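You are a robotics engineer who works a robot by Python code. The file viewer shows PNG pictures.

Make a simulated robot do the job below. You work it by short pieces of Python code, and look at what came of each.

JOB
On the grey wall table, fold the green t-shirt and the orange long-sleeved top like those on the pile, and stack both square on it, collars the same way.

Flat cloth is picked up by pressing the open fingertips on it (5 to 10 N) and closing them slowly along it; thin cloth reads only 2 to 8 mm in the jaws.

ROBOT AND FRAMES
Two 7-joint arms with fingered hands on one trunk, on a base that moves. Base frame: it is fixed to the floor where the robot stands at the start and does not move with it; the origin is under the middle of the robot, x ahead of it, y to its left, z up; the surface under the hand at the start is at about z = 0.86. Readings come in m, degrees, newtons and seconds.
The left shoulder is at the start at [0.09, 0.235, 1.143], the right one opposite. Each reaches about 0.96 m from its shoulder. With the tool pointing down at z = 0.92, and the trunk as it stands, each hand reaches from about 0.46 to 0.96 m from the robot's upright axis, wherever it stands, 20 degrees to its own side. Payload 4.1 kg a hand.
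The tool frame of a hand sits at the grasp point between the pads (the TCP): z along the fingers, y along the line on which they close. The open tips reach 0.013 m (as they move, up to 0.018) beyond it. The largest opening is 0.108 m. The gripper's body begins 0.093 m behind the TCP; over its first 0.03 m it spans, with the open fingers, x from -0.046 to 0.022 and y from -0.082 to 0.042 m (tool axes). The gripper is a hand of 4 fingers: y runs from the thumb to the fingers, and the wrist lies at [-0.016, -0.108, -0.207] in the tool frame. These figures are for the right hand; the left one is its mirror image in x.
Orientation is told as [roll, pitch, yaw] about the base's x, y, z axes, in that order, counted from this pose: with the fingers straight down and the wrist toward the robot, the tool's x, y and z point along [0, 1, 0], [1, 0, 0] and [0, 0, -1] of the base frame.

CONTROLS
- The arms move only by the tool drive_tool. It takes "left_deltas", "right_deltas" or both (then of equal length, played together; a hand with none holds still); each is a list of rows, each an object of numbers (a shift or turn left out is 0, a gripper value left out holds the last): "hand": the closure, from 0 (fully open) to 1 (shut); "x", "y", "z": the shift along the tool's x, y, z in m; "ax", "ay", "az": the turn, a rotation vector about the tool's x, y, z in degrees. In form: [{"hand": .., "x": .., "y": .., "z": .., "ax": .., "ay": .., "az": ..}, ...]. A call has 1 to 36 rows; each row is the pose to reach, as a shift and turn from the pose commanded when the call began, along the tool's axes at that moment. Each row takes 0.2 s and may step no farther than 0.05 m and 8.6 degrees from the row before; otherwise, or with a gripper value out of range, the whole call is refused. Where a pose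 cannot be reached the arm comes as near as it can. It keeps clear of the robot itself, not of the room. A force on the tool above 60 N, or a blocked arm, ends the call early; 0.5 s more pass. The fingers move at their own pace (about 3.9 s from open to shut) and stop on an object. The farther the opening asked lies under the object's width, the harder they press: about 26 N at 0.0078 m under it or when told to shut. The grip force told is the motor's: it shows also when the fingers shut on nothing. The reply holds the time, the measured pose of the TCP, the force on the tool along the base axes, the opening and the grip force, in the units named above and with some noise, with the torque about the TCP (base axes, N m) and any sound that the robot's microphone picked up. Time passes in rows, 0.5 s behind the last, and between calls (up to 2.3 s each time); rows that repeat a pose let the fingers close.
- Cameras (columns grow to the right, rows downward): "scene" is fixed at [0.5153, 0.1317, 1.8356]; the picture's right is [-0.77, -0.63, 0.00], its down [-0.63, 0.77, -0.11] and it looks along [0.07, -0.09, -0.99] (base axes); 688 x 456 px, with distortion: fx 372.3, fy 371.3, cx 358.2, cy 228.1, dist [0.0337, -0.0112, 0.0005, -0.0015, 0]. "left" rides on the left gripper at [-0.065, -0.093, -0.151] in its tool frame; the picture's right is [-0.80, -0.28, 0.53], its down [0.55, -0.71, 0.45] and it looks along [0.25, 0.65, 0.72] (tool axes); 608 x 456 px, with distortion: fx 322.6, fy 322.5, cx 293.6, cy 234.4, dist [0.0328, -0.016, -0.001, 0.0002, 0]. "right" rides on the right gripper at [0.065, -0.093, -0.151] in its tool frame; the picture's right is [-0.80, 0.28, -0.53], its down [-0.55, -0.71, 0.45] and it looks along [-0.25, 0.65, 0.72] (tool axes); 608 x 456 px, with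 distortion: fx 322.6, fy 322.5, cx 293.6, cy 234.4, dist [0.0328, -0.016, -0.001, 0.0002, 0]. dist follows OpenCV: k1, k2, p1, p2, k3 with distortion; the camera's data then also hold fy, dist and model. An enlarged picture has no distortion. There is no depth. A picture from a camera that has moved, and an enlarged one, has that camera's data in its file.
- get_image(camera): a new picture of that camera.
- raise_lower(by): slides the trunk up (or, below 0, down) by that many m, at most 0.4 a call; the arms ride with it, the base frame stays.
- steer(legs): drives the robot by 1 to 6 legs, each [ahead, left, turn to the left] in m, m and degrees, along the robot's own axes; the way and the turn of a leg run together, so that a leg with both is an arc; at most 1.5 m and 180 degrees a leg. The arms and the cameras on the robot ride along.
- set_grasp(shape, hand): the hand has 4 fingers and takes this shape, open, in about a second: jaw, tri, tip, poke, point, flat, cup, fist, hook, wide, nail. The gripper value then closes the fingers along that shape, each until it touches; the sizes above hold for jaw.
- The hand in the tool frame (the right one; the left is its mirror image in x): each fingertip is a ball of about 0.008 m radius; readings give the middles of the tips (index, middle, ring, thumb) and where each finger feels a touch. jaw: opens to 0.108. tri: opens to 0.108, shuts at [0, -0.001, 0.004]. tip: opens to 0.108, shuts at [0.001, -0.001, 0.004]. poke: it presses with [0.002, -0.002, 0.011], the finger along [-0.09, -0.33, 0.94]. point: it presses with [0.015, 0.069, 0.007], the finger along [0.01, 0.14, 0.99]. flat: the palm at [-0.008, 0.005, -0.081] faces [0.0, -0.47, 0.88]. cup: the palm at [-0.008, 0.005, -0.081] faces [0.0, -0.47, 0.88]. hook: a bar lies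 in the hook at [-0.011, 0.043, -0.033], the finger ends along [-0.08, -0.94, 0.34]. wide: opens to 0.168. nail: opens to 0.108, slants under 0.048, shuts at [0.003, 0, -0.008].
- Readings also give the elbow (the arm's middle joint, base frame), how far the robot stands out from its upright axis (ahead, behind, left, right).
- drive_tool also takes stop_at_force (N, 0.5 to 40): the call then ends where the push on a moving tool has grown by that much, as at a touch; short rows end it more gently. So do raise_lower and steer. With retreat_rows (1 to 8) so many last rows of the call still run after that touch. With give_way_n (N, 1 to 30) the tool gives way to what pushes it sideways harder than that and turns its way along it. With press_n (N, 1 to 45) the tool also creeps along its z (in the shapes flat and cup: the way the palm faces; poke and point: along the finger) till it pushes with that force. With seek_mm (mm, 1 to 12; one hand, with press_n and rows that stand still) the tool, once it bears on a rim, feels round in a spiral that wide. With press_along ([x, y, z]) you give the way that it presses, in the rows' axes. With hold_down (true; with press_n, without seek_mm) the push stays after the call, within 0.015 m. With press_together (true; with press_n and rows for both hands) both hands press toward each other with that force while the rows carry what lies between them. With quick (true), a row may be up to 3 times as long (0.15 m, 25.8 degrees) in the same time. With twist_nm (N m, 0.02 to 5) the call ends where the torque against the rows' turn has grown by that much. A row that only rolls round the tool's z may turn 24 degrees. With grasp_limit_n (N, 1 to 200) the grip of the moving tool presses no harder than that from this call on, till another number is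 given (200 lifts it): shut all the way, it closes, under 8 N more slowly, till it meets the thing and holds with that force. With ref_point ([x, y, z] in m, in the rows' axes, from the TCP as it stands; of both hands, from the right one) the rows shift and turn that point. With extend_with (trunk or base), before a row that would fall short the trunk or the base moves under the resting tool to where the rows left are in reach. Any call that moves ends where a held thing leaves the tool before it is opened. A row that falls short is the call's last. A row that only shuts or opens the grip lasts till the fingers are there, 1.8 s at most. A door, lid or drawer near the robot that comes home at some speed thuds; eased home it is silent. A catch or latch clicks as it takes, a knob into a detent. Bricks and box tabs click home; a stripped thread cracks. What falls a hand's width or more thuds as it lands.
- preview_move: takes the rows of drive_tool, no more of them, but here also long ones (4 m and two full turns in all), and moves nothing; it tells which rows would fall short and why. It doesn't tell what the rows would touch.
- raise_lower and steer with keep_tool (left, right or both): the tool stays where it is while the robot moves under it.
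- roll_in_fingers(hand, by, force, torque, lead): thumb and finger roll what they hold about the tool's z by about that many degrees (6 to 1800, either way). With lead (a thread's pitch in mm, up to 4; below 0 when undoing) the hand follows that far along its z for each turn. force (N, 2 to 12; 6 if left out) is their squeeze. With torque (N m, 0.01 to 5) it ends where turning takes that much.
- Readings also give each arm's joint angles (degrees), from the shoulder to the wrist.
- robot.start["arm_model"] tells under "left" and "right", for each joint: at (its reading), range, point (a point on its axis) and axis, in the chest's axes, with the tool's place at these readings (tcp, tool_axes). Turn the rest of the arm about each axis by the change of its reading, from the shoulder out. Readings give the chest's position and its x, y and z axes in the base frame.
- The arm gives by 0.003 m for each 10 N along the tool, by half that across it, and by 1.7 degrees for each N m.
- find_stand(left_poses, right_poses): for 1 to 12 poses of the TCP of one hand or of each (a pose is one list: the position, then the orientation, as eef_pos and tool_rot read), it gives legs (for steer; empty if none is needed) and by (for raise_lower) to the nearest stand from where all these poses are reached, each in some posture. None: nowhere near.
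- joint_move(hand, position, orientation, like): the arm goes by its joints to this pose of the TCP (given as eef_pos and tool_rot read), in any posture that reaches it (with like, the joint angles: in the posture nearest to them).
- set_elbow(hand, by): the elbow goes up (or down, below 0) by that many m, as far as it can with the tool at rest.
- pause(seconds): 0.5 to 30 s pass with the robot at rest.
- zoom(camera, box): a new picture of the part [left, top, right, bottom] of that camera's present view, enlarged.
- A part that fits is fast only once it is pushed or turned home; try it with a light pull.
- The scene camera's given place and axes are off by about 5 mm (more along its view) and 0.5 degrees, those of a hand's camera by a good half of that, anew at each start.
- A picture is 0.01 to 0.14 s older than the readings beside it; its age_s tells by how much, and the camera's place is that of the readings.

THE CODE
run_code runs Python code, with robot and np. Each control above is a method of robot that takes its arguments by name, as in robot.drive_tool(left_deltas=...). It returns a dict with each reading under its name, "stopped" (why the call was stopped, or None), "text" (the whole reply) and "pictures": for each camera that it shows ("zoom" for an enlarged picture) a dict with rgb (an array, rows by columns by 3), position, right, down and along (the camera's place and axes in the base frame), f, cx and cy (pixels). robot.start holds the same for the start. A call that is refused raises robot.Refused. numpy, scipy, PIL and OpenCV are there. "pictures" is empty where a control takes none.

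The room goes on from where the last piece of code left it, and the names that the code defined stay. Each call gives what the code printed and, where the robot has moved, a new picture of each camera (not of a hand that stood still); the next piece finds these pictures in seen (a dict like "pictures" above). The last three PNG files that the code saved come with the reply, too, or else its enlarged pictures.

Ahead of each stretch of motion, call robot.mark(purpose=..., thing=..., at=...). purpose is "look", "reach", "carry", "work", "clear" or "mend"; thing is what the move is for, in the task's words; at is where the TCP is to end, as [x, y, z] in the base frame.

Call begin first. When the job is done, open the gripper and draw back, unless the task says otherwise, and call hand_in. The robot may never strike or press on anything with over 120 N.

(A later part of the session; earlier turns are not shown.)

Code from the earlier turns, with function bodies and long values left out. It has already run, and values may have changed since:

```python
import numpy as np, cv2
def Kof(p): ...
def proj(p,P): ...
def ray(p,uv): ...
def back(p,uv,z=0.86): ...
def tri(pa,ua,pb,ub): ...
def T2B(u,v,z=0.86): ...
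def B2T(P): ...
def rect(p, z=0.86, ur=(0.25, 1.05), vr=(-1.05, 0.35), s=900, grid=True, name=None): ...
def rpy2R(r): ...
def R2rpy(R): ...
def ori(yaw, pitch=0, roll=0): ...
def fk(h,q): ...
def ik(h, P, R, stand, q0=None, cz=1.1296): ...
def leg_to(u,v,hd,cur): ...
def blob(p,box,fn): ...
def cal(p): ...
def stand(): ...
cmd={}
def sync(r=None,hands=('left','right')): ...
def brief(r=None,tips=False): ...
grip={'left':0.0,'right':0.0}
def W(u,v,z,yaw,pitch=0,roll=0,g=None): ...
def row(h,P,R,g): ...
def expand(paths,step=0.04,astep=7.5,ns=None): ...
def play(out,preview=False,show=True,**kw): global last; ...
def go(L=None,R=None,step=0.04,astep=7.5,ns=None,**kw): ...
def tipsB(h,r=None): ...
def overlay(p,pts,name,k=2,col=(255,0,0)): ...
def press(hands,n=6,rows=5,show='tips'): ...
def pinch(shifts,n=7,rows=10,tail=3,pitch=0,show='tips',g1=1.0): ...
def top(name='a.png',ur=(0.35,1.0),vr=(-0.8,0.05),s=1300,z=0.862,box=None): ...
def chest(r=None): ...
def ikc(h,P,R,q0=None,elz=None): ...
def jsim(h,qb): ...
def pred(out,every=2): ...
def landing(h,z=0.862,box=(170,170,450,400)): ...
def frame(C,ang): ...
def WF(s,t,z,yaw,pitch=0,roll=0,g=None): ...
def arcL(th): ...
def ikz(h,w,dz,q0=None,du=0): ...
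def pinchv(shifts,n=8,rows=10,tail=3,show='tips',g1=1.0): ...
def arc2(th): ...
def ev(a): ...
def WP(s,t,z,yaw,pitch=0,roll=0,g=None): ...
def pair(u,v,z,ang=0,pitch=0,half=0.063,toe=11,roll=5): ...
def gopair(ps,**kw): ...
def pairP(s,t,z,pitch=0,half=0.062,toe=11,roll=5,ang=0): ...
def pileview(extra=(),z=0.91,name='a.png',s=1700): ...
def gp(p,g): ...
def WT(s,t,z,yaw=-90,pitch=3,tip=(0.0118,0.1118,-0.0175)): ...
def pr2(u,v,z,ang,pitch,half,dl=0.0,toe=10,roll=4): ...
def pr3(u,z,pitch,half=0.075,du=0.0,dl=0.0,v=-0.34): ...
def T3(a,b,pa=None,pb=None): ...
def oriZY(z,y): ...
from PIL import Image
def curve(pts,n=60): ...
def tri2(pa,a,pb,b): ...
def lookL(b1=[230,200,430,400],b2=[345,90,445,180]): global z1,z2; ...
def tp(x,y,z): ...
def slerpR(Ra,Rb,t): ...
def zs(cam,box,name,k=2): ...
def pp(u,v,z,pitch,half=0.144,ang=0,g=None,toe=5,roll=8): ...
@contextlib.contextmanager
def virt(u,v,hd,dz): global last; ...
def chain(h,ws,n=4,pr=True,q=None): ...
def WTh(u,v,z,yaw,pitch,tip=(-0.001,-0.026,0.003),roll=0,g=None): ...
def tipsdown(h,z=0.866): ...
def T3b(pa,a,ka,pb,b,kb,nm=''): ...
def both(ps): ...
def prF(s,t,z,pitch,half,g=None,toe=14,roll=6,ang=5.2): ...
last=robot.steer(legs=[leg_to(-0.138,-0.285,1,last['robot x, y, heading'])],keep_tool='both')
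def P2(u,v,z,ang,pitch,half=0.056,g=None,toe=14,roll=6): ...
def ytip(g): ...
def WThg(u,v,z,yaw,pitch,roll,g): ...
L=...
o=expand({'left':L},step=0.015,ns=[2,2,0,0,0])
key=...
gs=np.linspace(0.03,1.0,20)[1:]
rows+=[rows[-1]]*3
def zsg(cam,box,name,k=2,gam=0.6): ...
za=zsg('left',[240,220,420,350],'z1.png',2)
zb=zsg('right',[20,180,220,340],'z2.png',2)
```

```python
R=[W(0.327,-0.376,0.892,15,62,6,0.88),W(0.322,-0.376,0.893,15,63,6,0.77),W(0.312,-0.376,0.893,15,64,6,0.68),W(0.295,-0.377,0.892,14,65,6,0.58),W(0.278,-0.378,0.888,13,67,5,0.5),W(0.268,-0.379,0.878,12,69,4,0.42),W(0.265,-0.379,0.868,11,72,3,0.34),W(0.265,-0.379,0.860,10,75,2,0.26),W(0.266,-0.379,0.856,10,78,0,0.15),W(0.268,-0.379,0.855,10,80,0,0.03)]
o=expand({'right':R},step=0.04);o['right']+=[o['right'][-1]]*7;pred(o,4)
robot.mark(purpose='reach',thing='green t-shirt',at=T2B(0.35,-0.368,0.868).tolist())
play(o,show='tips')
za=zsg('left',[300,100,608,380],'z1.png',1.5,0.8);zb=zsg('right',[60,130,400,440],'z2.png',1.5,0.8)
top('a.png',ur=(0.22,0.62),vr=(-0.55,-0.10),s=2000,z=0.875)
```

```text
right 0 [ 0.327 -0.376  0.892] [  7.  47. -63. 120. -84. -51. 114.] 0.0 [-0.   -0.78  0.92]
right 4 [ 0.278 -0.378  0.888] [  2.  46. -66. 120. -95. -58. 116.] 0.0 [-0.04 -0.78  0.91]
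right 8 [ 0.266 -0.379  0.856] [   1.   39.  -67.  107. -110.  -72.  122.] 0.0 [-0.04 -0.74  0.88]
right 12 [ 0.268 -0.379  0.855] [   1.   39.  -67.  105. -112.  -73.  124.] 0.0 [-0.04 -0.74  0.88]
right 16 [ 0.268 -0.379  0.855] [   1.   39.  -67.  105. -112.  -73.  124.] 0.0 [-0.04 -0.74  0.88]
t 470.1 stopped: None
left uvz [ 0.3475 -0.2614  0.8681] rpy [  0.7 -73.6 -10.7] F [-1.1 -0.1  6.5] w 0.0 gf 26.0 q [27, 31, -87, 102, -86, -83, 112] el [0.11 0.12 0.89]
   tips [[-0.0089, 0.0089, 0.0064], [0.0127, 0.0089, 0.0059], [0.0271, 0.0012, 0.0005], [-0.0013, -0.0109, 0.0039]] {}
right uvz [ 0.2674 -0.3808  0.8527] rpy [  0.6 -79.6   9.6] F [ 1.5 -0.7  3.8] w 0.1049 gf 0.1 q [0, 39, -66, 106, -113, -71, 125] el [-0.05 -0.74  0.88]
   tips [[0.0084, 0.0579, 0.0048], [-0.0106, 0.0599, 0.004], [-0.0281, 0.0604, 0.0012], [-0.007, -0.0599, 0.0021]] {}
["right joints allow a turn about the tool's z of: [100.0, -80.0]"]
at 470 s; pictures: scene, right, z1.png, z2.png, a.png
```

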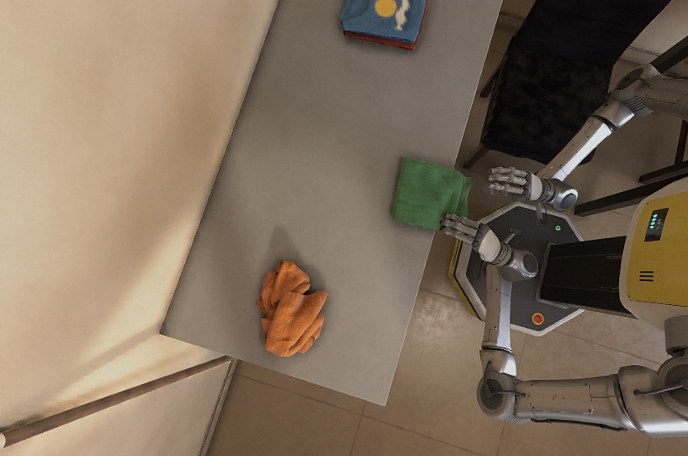

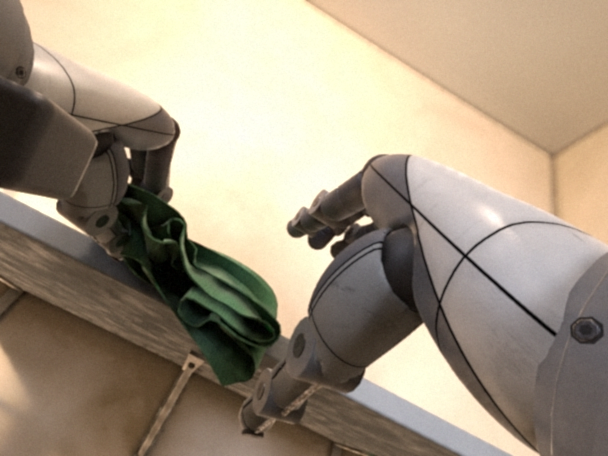

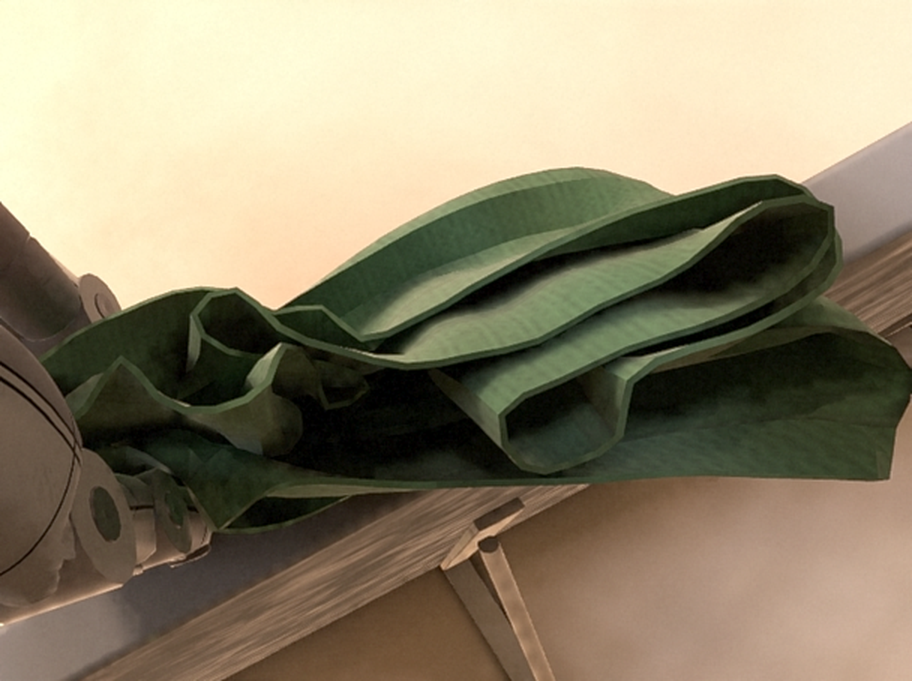

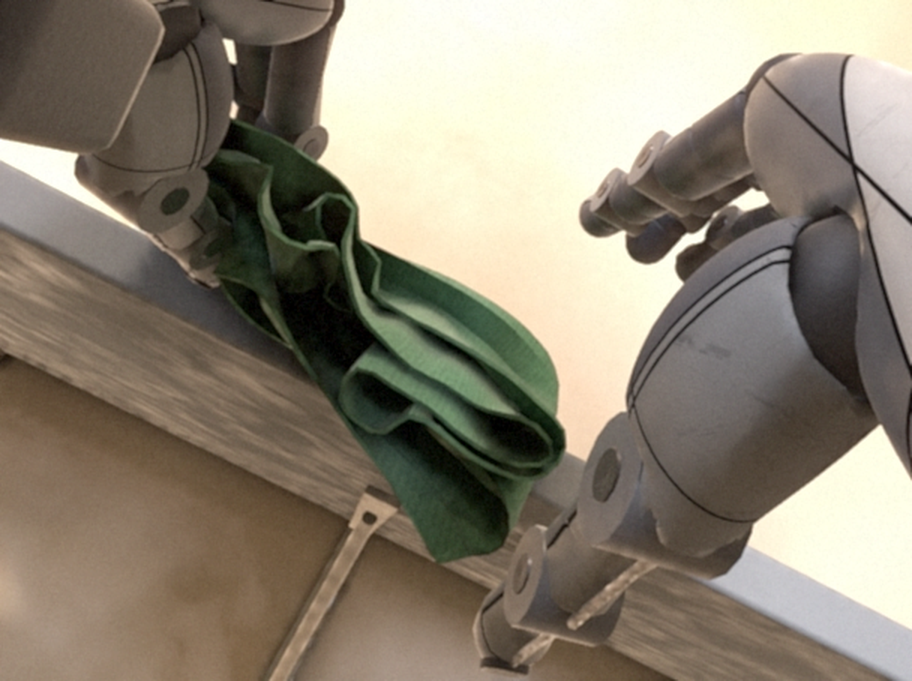

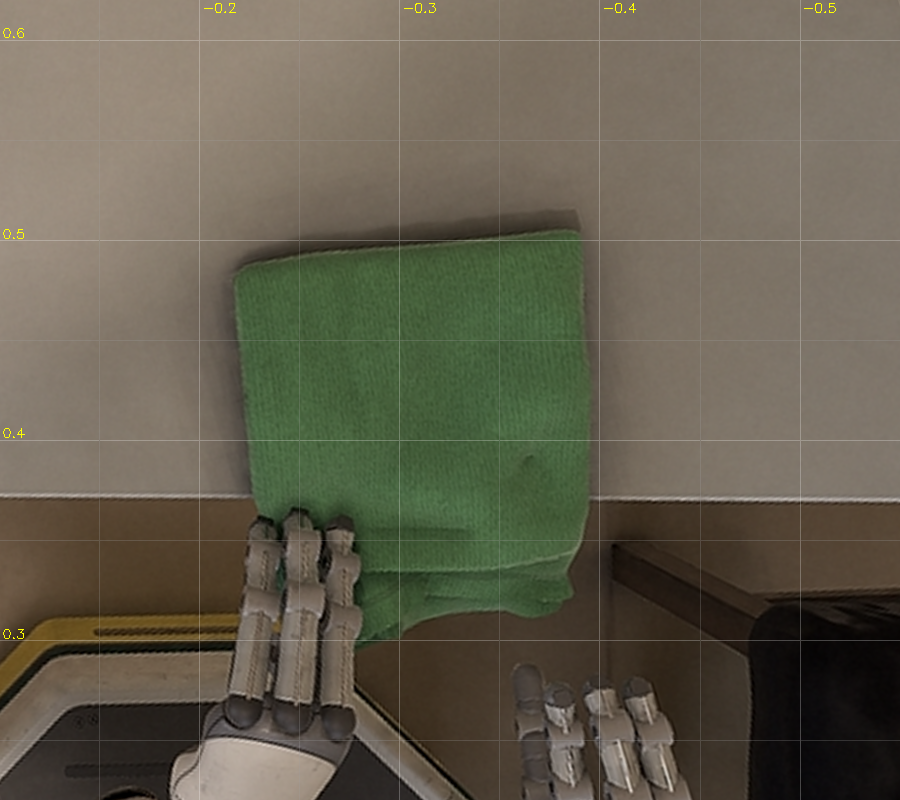

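```python
Pc=T3b(za,(888,478),1.5,zb,(440,560),1.5,'collar R');T3b(za,(900,345),1.5,zb,(503,530),1.5,'corner R');T3b(za,(830,215),1.5,zb,(562,440),1.5,'hem R')
zt=min(0.797,Pc[2]-0.014);print(zt)
R=[WThg(0.285,-0.378,zt,10,80,0,0.02),WThg(0.32,-0.376,zt,10,80,0,0.02),WThg(0.360,-0.372,zt,10,80,0,0.02)]
o=expand({'right':R},step=0.018);pred(o,4)
if zt>0.785:
    play(o,show='tips')
    za=zsg('left',[300,100,608,380],'z1.png',1.5,0.8);zb=zsg('right',[60,130,400,440],'z2.png',1.5,0.8)
```

```text
collar R [ 0.331 -0.376  0.804] [-0.421 -0.069] 0.0017
corner R [ 0.325 -0.39   0.82 ] [-0.428 -0.081] 0.0043
hem R [ 0.315 -0.392  0.846] [-0.439 -0.083] 0.0031
0.7899264183931926
right 0 [ 0.28  -0.378  0.852] [   1.   38.  -65.  104. -112.  -71.  125.] 0.0 [-0.04 -0.73  0.87]
right 4 [ 0.341 -0.373  0.849] [   7.   36.  -62.   99. -109.  -68.  128.] 0.0 [-0.   -0.72  0.87]
right 6 [ 0.367 -0.371  0.849] [   9.   35.  -61.   96. -107.  -66.  129.] 0.0 [ 0.01 -0.71  0.87]
t 472.0 stopped: None
left uvz [ 0.3474 -0.2614  0.8682] rpy [  0.7 -73.6 -10.7] F [-1.  -0.1  6.4] w 0.0 gf 26.3 q [27, 31, -87, 102, -86, -83, 112] el [0.11 0.12 0.89]
   tips [[-0.0089, 0.0089, 0.0064], [0.0127, 0.0089, 0.0059], [0.0271, 0.0012, 0.0005], [-0.0013, -0.0109, 0.0039]] {}
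right uvz [ 0.3673 -0.3724  0.8464] rpy [  0.7 -79.7   9.5] F [ 1.3 -0.4  3.3] w 0.105 gf 0.0 q [9, 35, -61, 97, -107, -66, 129] el [ 0.01 -0.72  0.87]
   tips [[0.0084, 0.0579, 0.0048], [-0.0106, 0.0599, 0.004], [-0.0279, 0.0615, 0.001], [-0.0071, -0.0603, 0.0014]] {}
["right joints allow a turn about the tool's z of: [30.0, -80.0]"]
at 473 s; pictures: scene, right, z1.png, z2.png
```

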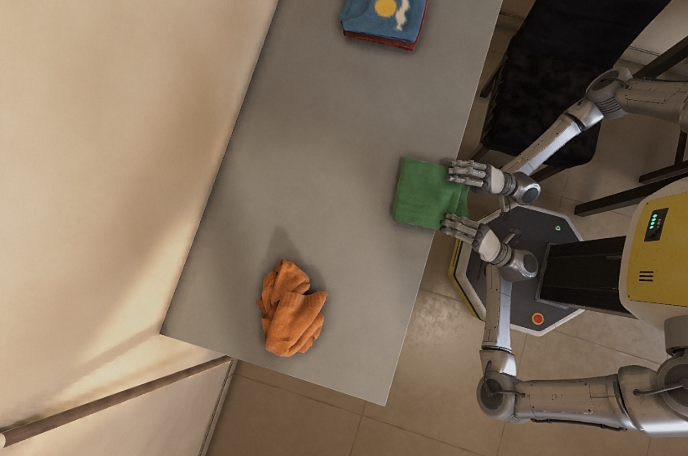

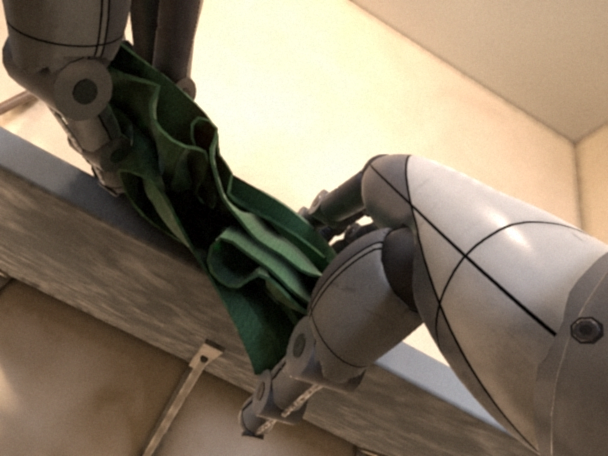

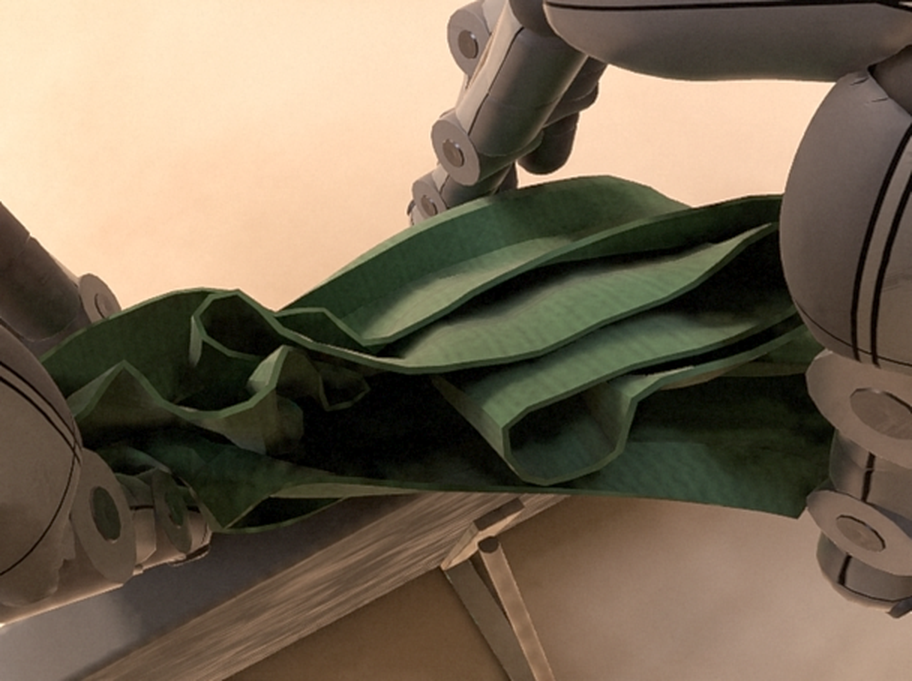

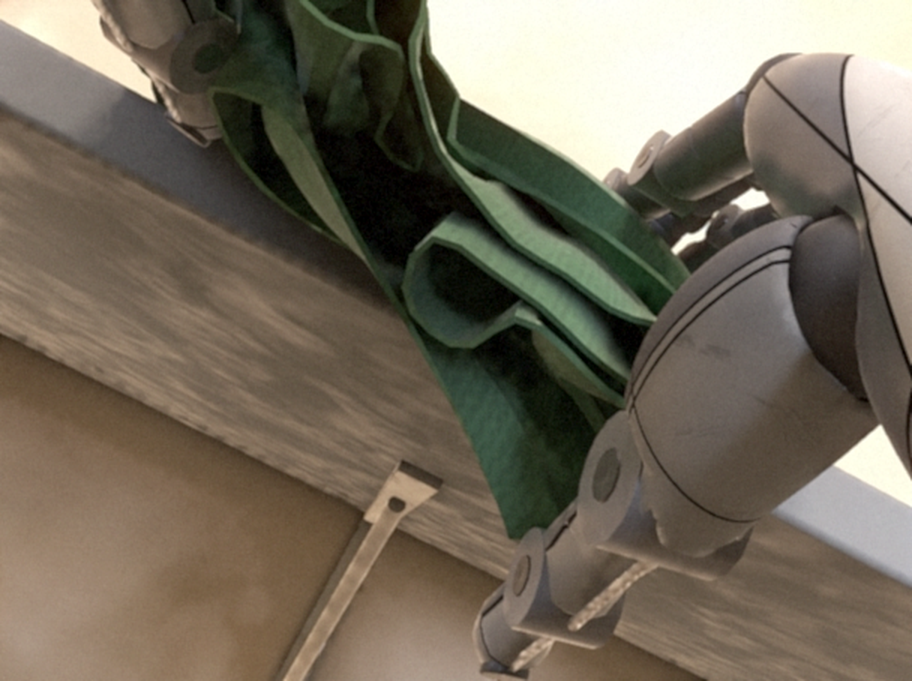

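```python
import inspect
print(cmd,grip)
from PIL import Image
for c in ['scene','left','right']:
    p=robot.get_image(camera=c)['pictures'][c]
    Image.fromarray(p['rgb']).resize((p['rgb'].shape[1]*3//2,p['rgb'].shape[0]*3//2)).save(f'{c}_now.png')
```

```text
{'left': (array([ 0.42211336, -0.10932405,  0.86847827]), array([[-0.21473533,  0.26920736,  0.93883765],
       [ 0.97667228,  0.05918908,  0.20641684],
       [ 0.        ,  0.9612617 , -0.27563736]])), 'right': (array([ 0.48089135, -0.20274985,  0.84949644]), array([[-0.53582679,  0.14661601,  0.83150069],
       [ 0.84432793,  0.09304535,  0.52768638],
       [ 0.        ,  0.98480775, -0.17364818]]))} {'left': 1.0, 'right': 0.02}
at 473 s; pictures: scene_now.png, left_now.png, right_now.png
```

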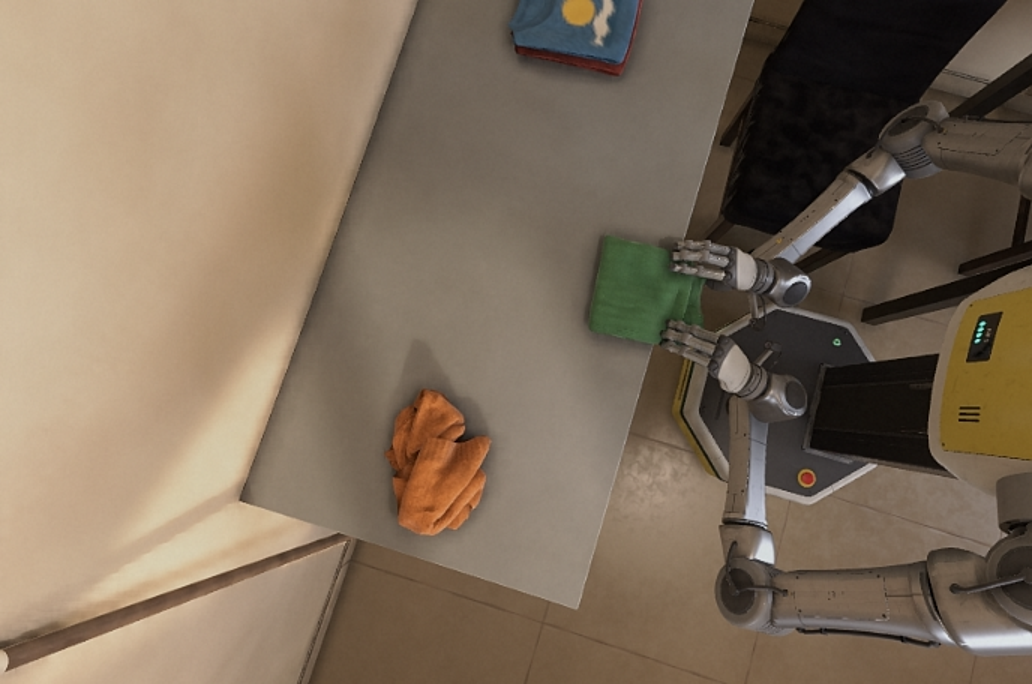

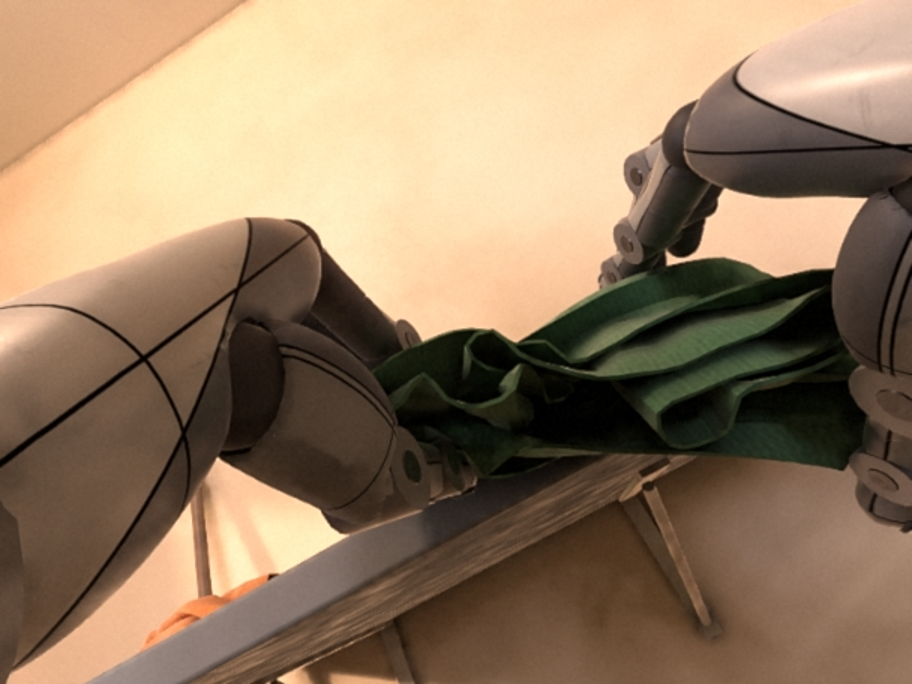

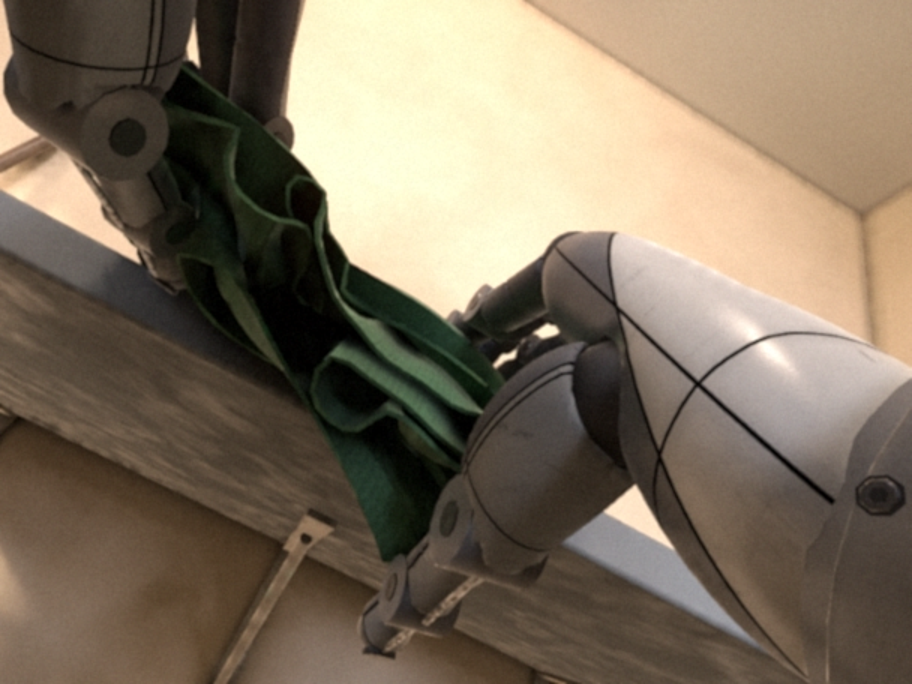

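```python
key=np.array([(0.02,0.360,-0.372,0.79),(0.12,0.360,-0.370,0.802),(0.25,0.357,-0.368,0.817),(0.40,0.350,-0.367,0.831),(0.6,0.348,-0.368,0.848),(0.72,0.348,-0.368,0.854),(1.0,0.348,-0.369,0.860)])
rows=[]
for g in np.linspace(0.02,1,20)[1:]:
    u,v,z=[np.interp(g,key[:,0],key[:,i]) for i in (1,2,3)]
    rows.append(WThg(u,v,z,10,80-6*g,0,float(g)))
rows+= [rows[-1]]*3
robot.mark(purpose='reach',thing='green t-shirt',at=rows[-1][0].tolist())
play({'right':rows},show='tips')
top('a.png',ur=(0.22,0.6),vr=(-0.5,-0.12),s=2000)
```

```text
t 477.6 stopped: None
left uvz [ 0.3473 -0.2608  0.8681] rpy [  0.6 -73.6 -10.4] F [ 0.4 -0.3  6.7] w 0.0 gf 25.6 q [27, 31, -87, 102, -86, -83, 112] el [0.11 0.12 0.89]
   tips [[-0.0089, 0.0089, 0.0064], [0.0099, 0.009, 0.006], [0.0271, 0.0012, 0.0005], [-0.0013, -0.0109, 0.0039]] {}
right uvz [ 0.3472 -0.3703  0.8691] rpy [ -0.6 -73.9  10.8] F [ 2.6 -1.2  8. ] w 0.0 gf 25.6 q [6, 37, -61, 107, -100, -62, 119] el [-0.01 -0.73  0.87]
   tips [[0.0101, 0.0075, 0.0056], [-0.0093, 0.0079, 0.006], [-0.0272, 0.001, 0.0009], [0.0016, -0.0105, 0.0036]] {}
["right joints allow a turn about the tool's z of: [50.0, -270.0]"]
at 478 s; pictures: scene, right, a.png
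```

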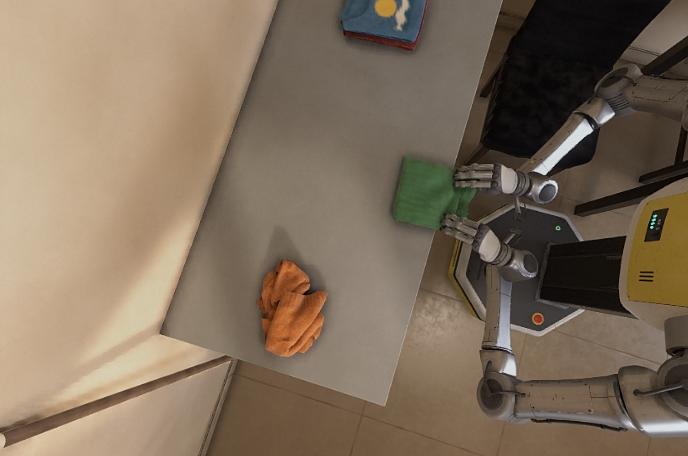

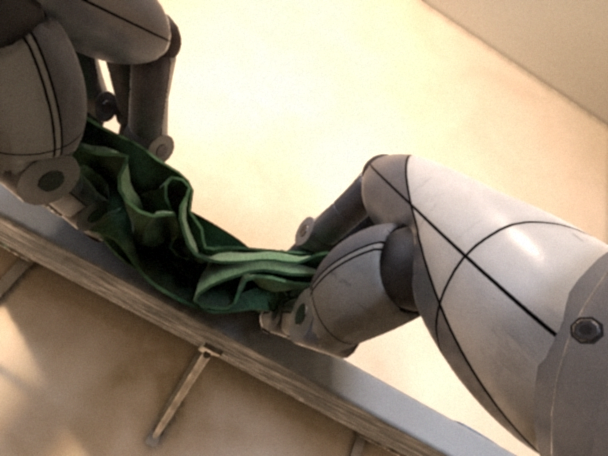

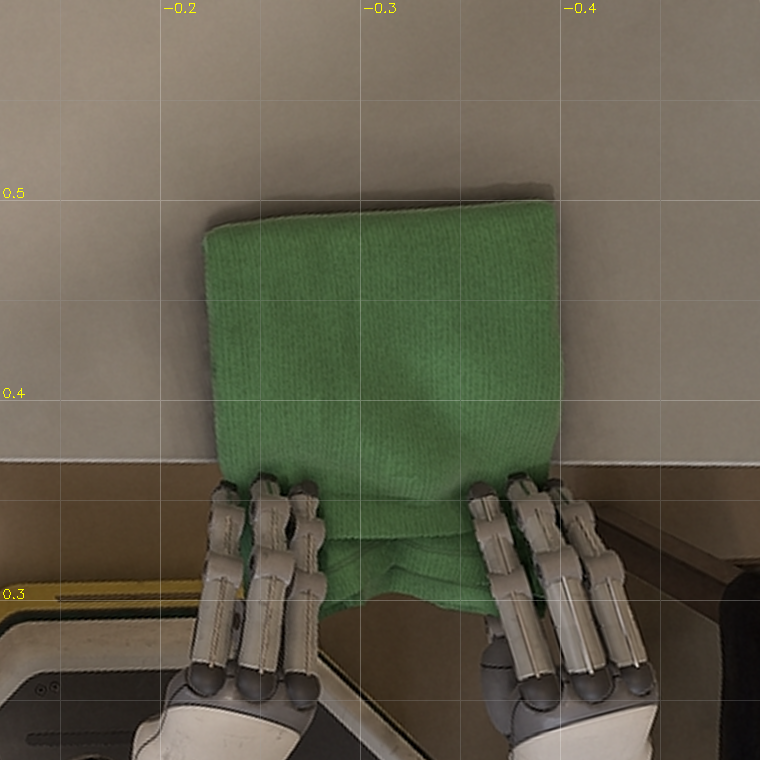

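```python
print(stand(), last['chest'] if 'chest' in last else [k for k in last if 'chest' in k])
hv=0.0548
path=[P2(0.352,-0.3155,0.90,0,66,hv,None,10.5,1),P2(0.385,-0.3155,0.965,1,48,hv,None,11,3),P2(0.43,-0.3155,1.02,2,30,hv,None,12,4),P2(0.46,-0.3155,1.06,3,15,hv,None,13,5)]
o=expand(both(path),step=0.03,astep=6);pred(o,3)
```

```text
(np.float64(-0.13999611091345696), np.float64(-0.2819239062745603), np.float64(1.2000000000000028)) ['chest position', 'chest axes']
left 0 [ 0.35  -0.261  0.884] [ 28.  33. -86. 107. -80. -81. 108.] 0.0 [0.11 0.13 0.9 ]
left 3 [ 0.368 -0.261  0.932] [ 33.  35. -83. 122. -59. -80.  94.] 0.0 [0.14 0.13 0.92]
left 6 [ 0.395 -0.261  0.979] [ 42.  35. -76. 132. -32. -86.  83.] 0.0 [0.19 0.13 0.96]
left 9 [ 0.428 -0.261  1.02 ] [ 51.  36. -65. 135.  -2. -92.  79.] 0.0 [0.24 0.12 1.01]
left 12 [ 0.457 -0.261  1.06 ] [ 60.  35. -52. 129.  27. -97.  74.] 0.0 [0.27 0.1  1.07]
right 0 [ 0.35  -0.37   0.885] [  6.  38. -60. 111. -93. -58. 113.] 0.0 [-0.01 -0.73  0.88]
right 3 [ 0.369 -0.37   0.932] [ 13.  42. -62. 126. -63. -60.  90.] 0.0 [ 0.04 -0.75  0.9 ]
right 6 [ 0.397 -0.37   0.979] [ 27.  45. -62. 137. -31. -72.  77.] 0.0 [ 0.12 -0.76  0.95]
right 9 [ 0.432 -0.37   1.02 ] [ 41.  49. -56. 140.   2. -80.  73.] 0.0 [ 0.19 -0.76  1.02]
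right 12 [ 0.463 -0.37   1.06 ] [ 54.  50. -47. 134.  35. -84.  69.] 0.0 [ 0.24 -0.75  1.09]
@contextlib.contextmanager
at 478 s; pictures: none, as the robot has not moved
```

```python
path=[P2(0.354,-0.3155,0.90,0,66,hv,None,10.5,1),P2(0.395,-0.3155,0.962,1,48,hv,None,11,3),P2(0.448,-0.3155,1.012,2,30,hv,None,12,4),P2(0.485,-0.3155,1.07,3,12,hv,None,13,5)]
robot.mark(purpose='carry',thing='green t-shirt',at=path[-1][0][0].tolist())
o=expand(both(path),step=0.02,astep=5);play(o,show='tips')
p=robot.get_image(camera='left')['pictures']['left'];Image.fromarray(p['rgb']).resize((912,684)).save('l.png')
```

```text
t 480.9 stopped: None
left uvz [ 0.4839 -0.2603  1.0661] rpy [ -5.  -11.3  -9.6] F [ 0.4 -1.1 -0.1] w 0.0 gf 25.6 q [61, 32, -48, 125, 32, -98, 70] el [0.28 0.08 1.07]
   tips [[-0.0096, 0.0056, 0.0069], [0.0101, 0.007, 0.0051], [0.0268, 0.0007, -0.0003], [0.0003, -0.0124, 0.0038]] {}
right uvz [ 0.4894 -0.3713  1.0662] rpy [  4.8 -11.4  16. ] F [ 0.2 -0.9 -1.5] w 0.0 gf 26.0 q [54, 45, -41, 129, 39, -89, 62] el [ 0.25 -0.72  1.07]
   tips [[0.0086, 0.0061, 0.0055], [-0.0093, 0.0079, 0.006], [-0.0272, 0.001, 0.0009], [0.0, -0.0118, 0.0046]] {}
["left joints allow a turn about the tool's z of: [250.0, -70.0]", "right joints allow a turn about the tool's z of: [60.0, -240.0]"]
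at 481 s; pictures: scene, right, left, l.png
```

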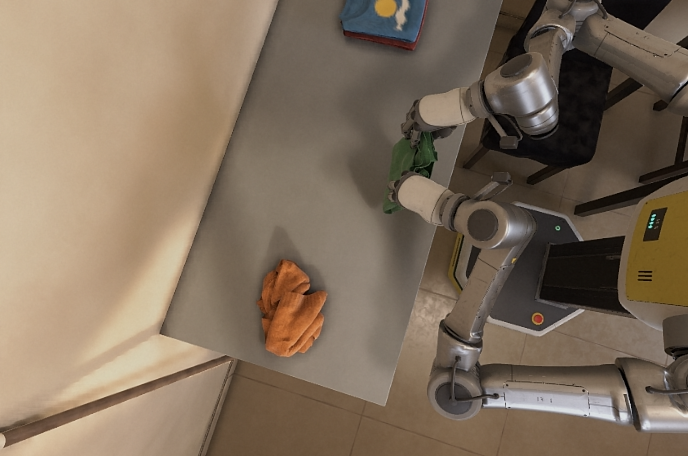

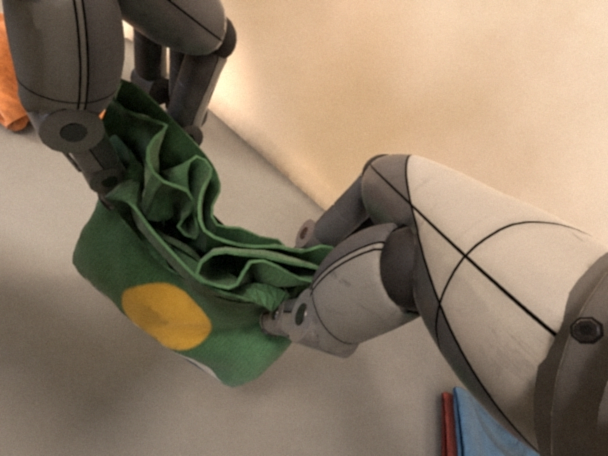

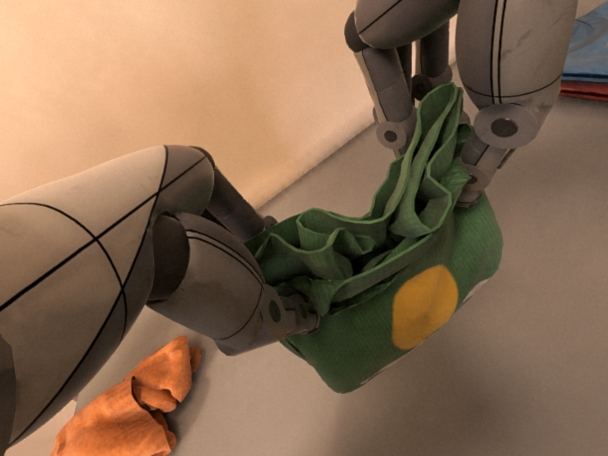

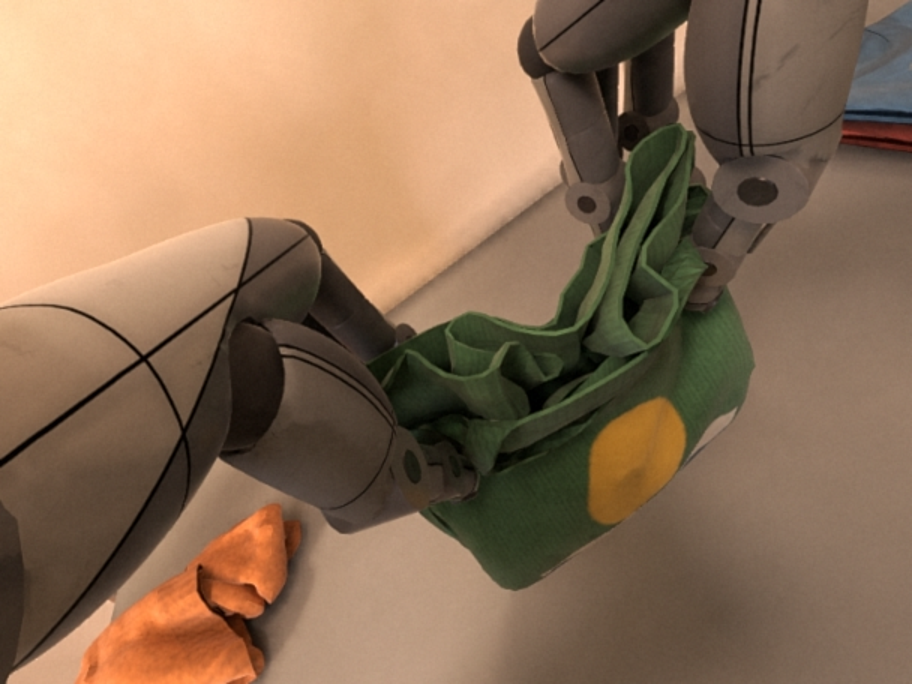

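```python
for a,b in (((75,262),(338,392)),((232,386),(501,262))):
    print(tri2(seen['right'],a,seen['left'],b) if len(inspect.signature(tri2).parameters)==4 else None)
print(last['chest position'])
```

```text
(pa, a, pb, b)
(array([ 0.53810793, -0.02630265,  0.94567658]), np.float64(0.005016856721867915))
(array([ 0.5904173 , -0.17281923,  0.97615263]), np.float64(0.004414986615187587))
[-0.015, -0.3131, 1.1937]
at 481 s; pictures: none, as the robot has not moved
```

```python
for a,b in (((75,262),(338,392)),((232,386),(501,262))):
    print(B2T(tri2(seen['right'],a,seen['left'],b)[0]))
pr_=zs('right',[40,160,320,420],'a.png',1.5);pl_=zs('left',[260,160,540,420],'b.png',1.5)
print(pr_['rgb'].shape)
```

```text
[[ 0.48748239 -0.229375    0.94567658]]
[[ 0.48001169 -0.38476988  0.97615263]]
(454, 608, 3)
at 484 s; pictures: a.png, b.png
```

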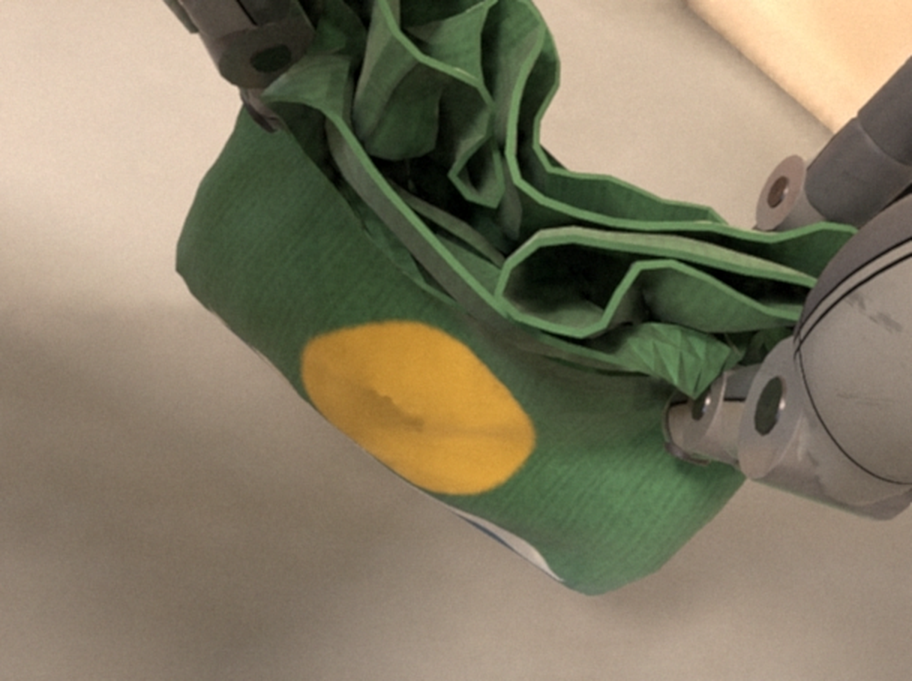

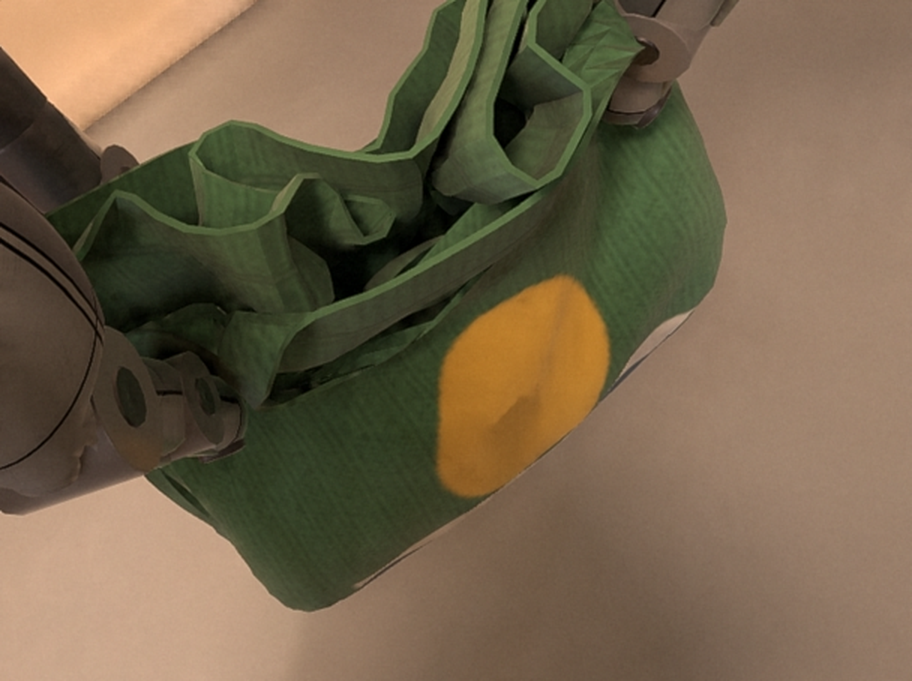

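```python
for nm,a,b in (('sun',(420,405),(522,385)),('sunspot',(395,412),(515,412)),('L corner',(178,270),(310,610)),('R corner',(590,595),(715,285)),('collar mid',(420,250),(420,280))):
    P,e=tri(pr_,np.array(a)/1.5,pl_,np.array(b)/1.5);print(nm,B2T(P)[0].round(3),round(e,4))
for (su,sv,hd,dz) in ((0.08,-0.31,-21,0.10),):
  with virt(su,sv,hd,dz):
    ws=[pairP(0.0,0,1.12,10,hv,13,5),pairP(0.0,0,1.04,0,hv,13,5),pairP(0.08,0,0.99,-15,hv,13,5),pairP(0.155,0,0.935,-25,hv,13,5),pairP(0.21,0,0.94,-25,hv,13,5)]
    for i,h in enumerate(('left','right')):
        q=None
        for w in ws:
            q,e,er,el=ikc(h,w[i][0],w[i][1],q0=q);print(h,B2T(w[i][0])[0].round(3),q.round(0),round(e,3),round(er,1),el.round(2))
```

```text
sun [ 0.473 -0.32   1.   ] 0.0025
sunspot [ 0.473 -0.315  0.991] 0.0036
L corner [ 0.48  -0.236  0.956] 0.0033
R corner [ 0.49  -0.388  0.956] 0.0026
collar mid [ 0.458 -0.31   1.07 ] 0.007
left [ 0.564 -0.723  1.12 ] [  84.    3.  -73.   93.   35. -108.  111.] 0.0 0.0 [ 0.55 -0.36  1.25]
left [ 0.564 -0.723  1.04 ] [  77.    3.  -73.   88.   37. -101.  110.] 0.0 0.0 [ 0.55 -0.35  1.2 ]
left [ 0.644 -0.714  0.99 ] [ 75.   4. -68.  70.  48. -87.  94.] 0.0 0.0 [ 0.55 -0.33  1.2 ]
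left [ 0.718 -0.706  0.935] [ 81.  -7. -70.  26.  68. -71.  67.] 0.0 0.0 [ 0.5  -0.4   1.22]
left [ 0.773 -0.701  0.94 ] [ 86.  -5. -90.  21.  90. -62.  63.] 0.013 4.1 [ 0.51 -0.4   1.24]
right [ 0.576 -0.831  1.12 ] [ 34.  56. -10. 111.  77. -75.   1.] 0.0 0.0 [ 0.15 -0.91  1.14]
right [ 0.576 -0.831  1.04 ] [ 34.  53. -19. 106.  72. -77.  -0.] 0.0 0.0 [ 0.16 -0.9   1.13]
right [ 0.655 -0.823  0.99 ] [ 51.  41. -33.  81.  67. -84.  -4.] 0.0 0.0 [ 0.28 -0.85  1.15]
right [ 0.73  -0.815  0.935] [ 70.  22. -45.  32.  68. -78. -21.] 0.0 0.0 [ 0.41 -0.74  1.21]
right [ 0.785 -0.81   0.94 ] [ 78.  19. -69.  21.  90. -66. -24.] 0.018 5.9 [ 0.43 -0.7   1.24]
at 484 s; pictures: none, as the robot has not moved
```

```python
for (su,sv,hd,dz) in ((0.08,-0.31,-21,0.0),(0.08,-0.315,-25,0.0)):
  print(su,sv,hd,dz)
  with virt(su,sv,hd,dz):
    ws=[pairP(0.0,0,1.08,10,hv,13,5),pairP(0.0,0,1.03,0,hv,13,5),pairP(0.08,0,0.99,-15,hv,13,5),pairP(0.145,0,0.935,-30,hv,13,5),pairP(0.21,0,0.94,-30,hv,13,5)]
    for i,h in enumerate(('left','right')):
        q=None
        for w in ws:
            q,e,er,el=ikc(h,w[i][0],w[i][1],q0=q);print(h,B2T(w[i][0])[0].round(3),q.round(0),round(e,3),round(er,1),el.round(2))
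```

```text
0.08 -0.31 -21 0.0
left [ 0.564 -0.723  1.08 ] [  86.    3.  -65.   92.   35. -113.  105.] 0.0 0.0 [ 0.55 -0.37  1.17]
left [ 0.564 -0.723  1.03 ] [  81.    2.  -63.   89.   39. -109.  104.] 0.0 0.0 [ 0.55 -0.36  1.14]
left [ 0.644 -0.714  0.99 ] [ 80.   4. -57.  73.  49. -98.  90.] 0.0 0.0 [ 0.56 -0.34  1.13]
left [ 0.708 -0.707  0.935] [ 86.  -3. -55.  33.  63. -86.  67.] 0.0 0.0 [ 0.52 -0.39  1.16]
left [ 0.773 -0.701  0.94 ] [ 93.  -2. -80.  21.  90. -73.  59.] 0.014 4.6 [ 0.52 -0.4   1.19]
right [ 0.576 -0.831  1.08 ] [ 40.  56.  -7. 111.  80. -81.   3.] 0.0 0.0 [ 0.17 -0.91  1.07]
right [ 0.576 -0.831  1.03 ] [ 42.  55. -14. 107.  77. -86.   4.] 0.0 0.0 [ 0.19 -0.91  1.07]
right [ 0.655 -0.823  0.99 ] [ 58.  44. -29.  83.  71. -93.  -0.] 0.0 0.0 [ 0.3  -0.86  1.09]
right [ 0.72  -0.816  0.935] [ 75.  26. -43.  40.  68. -92. -15.] 0.0 0.0 [ 0.41 -0.76  1.15]
right [ 0.785 -0.81   0.94 ] [ 86.  20. -69.  21.  90. -77. -21.] 0.019 6.4 [ 0.44 -0.7   1.19]
0.08 -0.315 -25 0.0
left [ 0.564 -0.723  1.08 ] [  87.    9.  -67.   98.   40. -114.  111.] 0.0 0.0 [ 0.57 -0.37  1.18]
left [ 0.564 -0.723  1.03 ] [  82.    9.  -65.   95.   43. -110.  109.] 0.0 0.0 [ 0.57 -0.36  1.15]
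left [ 0.644 -0.714  0.99 ] [ 79.  12. -60.  80.  53. -99.  95.] 0.0 0.0 [ 0.59 -0.34  1.14]
left [ 0.708 -0.707  0.935] [ 80.   7. -56.  51.  63. -90.  75.] 0.0 0.0 [ 0.57 -0.37  1.14]
left [ 0.773 -0.701  0.94 ] [ 92.   2. -79.  21.  90. -76.  58.] 0.005 1.6 [ 0.53 -0.42  1.19]
right [ 0.576 -0.831  1.08 ] [ 45.  53. -13. 109.  79. -80.   3.] 0.0 0.0 [ 0.17 -0.91  1.07]
right [ 0.576 -0.831  1.03 ] [ 47.  51. -20. 105.  77. -85.   4.] 0.0 0.0 [ 0.18 -0.91  1.07]
right [ 0.655 -0.823  0.99 ] [ 62.  39. -34.  80.  71. -91.  -1.] 0.0 0.0 [ 0.29 -0.86  1.1 ]
right [ 0.72  -0.816  0.935] [ 86.  18. -67.  21.  90. -83. -23.] 0.001 0.4 [ 0.42 -0.71  1.19]
right [ 0.785 -0.81   0.94 ] [ 87.  16. -70.  21.  90. -75. -21.] 0.025 8.5 [ 0.43 -0.7   1.19]
at 484 s; pictures: none, as the robot has not moved
```

```python
tgt=pairP(0.0,0,1.065,8,hv,13,5)
robot.mark(purpose='carry',thing='green t-shirt',at=tgt[0][0].tolist())
leg=leg_to(0.083,-0.313,-22,last['robot x, y, heading']);print(leg)
last=robot.steer(legs=[leg]);sync();brief();print(stand())
mid=B2T((cmd['left'][0]+cmd['right'][0])/2)[0];print(mid)
path=[pair((mid[0]+0.575)/2,(mid[1]-0.777)/2,1.085,-7,10,hv,13,5),tgt]
o=expand(both(path),step=0.025,astep=4);pred(o,3)
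```

```text
[0.22648652952670384, 0.009756020436409362, -23.200000000000003]
t 486.7 stopped: None
left uvz [ 0.6637 -0.5401  1.0662] rpy [ -5.  -11.5 -32.8] F [ 1.6 -1.5 -1.9] w 0.0 gf 26.3 q [61, 32, -48, 125, 31, -98, 70] el [ 0.61 -0.14  1.07]
right uvz [ 0.6253 -0.6435  1.0664] rpy [  4.9 -11.5  -7.2] F [ 0.6 -1.1 -1.1] w 0.0 gf 25.5 q [54, 45, -41, 129, 39, -89, 62] el [ 0.27 -0.87  1.07]
(np.float64(0.0855704230056657), np.float64(-0.31486626162012255), np.float64(-22.2))
[ 0.64446411 -0.59178901  1.0663    ]
left 0 [ 0.654 -0.558  1.07 ] [  63.   29.  -50.  122.   30. -101.   73.] 0.0 [ 0.61 -0.17  1.07]
left 3 [ 0.626 -0.612  1.081] [  69.   19.  -53.  115.   28. -109.   82.] 0.0 [ 0.6  -0.25  1.09]
left 6 [ 0.596 -0.667  1.077] [  75.   10.  -57.  105.   27. -114.   92.] 0.0 [ 0.58 -0.31  1.11]
left 9 [ 0.564 -0.723  1.065] [  83.    3.  -64.   93.   34. -114.  105.] 0.0 [ 0.55 -0.37  1.15]
right 0 [ 0.621 -0.663  1.07 ] [ 53.  48. -38. 128.  43. -85.  57.] 0.0 [ 0.25 -0.88  1.08]
right 3 [ 0.607 -0.72   1.081] [ 50.  55. -30. 125.  57. -77.  42.] 0.0 [ 0.21 -0.91  1.09]
right 6 [ 0.592 -0.776  1.077] [ 46.  60. -24. 119.  71. -72.  24.] 0.0 [ 0.17 -0.93  1.1 ]
right 9 [ 0.576 -0.831  1.065] [ 43.  63. -19. 110.  83. -72.   5.] 0.0 [ 0.15 -0.93  1.1 ]
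at 487 s; pictures: scene, right, left
```

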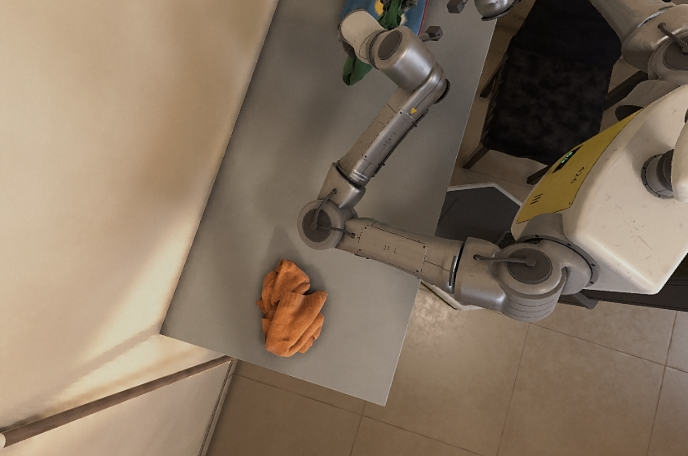

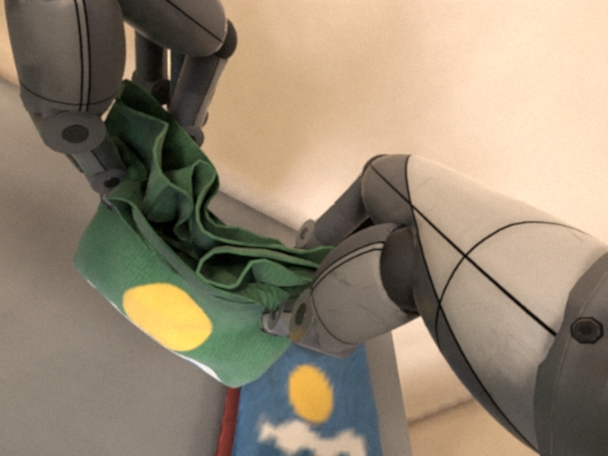

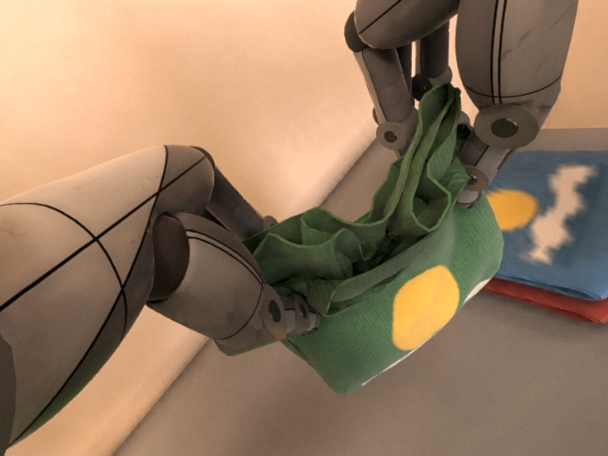

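```python
path=[pair((mid[0]+0.575)/2,(mid[1]-0.777)/2,1.08,-7,10,hv,13,5),pairP(-0.002,0.02,1.07,6,hv,13,5,ang=-3),pairP(-0.004,-0.005,1.045,2,hv,13,5)]
o=expand(both(path),step=0.02,astep=3.5);play(o,show='tips')
```

```text
t 492.3 stopped: None
left uvz [ 0.5606 -0.728   1.0452] rpy [-4.8 -2.2 -7.3] F [0.4 0.1 0.2] w 0.0 gf 26.2 q [93, 9, -74, 95, 53, -102, 116] el [ 0.57 -0.36  1.22]
   tips [[-0.0096, 0.0056, 0.0069], [0.0099, 0.006, 0.0048], [0.0268, 0.0007, -0.0003], [0.0003, -0.0124, 0.0038]] {}
right uvz [ 0.5724 -0.8373  1.0448] rpy [ 4.8 -2.3 19. ] F [-0.3 -1.5 -0.7] w 0.0 gf 26.0 q [46, 65, -25, 110, 85, -73, 6] el [ 0.15 -0.94  1.12]
   tips [[0.0086, 0.0061, 0.0055], [-0.0093, 0.0079, 0.006], [-0.0272, 0.001, 0.0009], [0.0, -0.0126, 0.0044]] {}
["left joints allow a turn about the tool's z of: [170.0, -50.0]", "right joints allow a turn about the tool's z of: [20.0, -170.0]"]
at 492 s; pictures: scene, right, left
```

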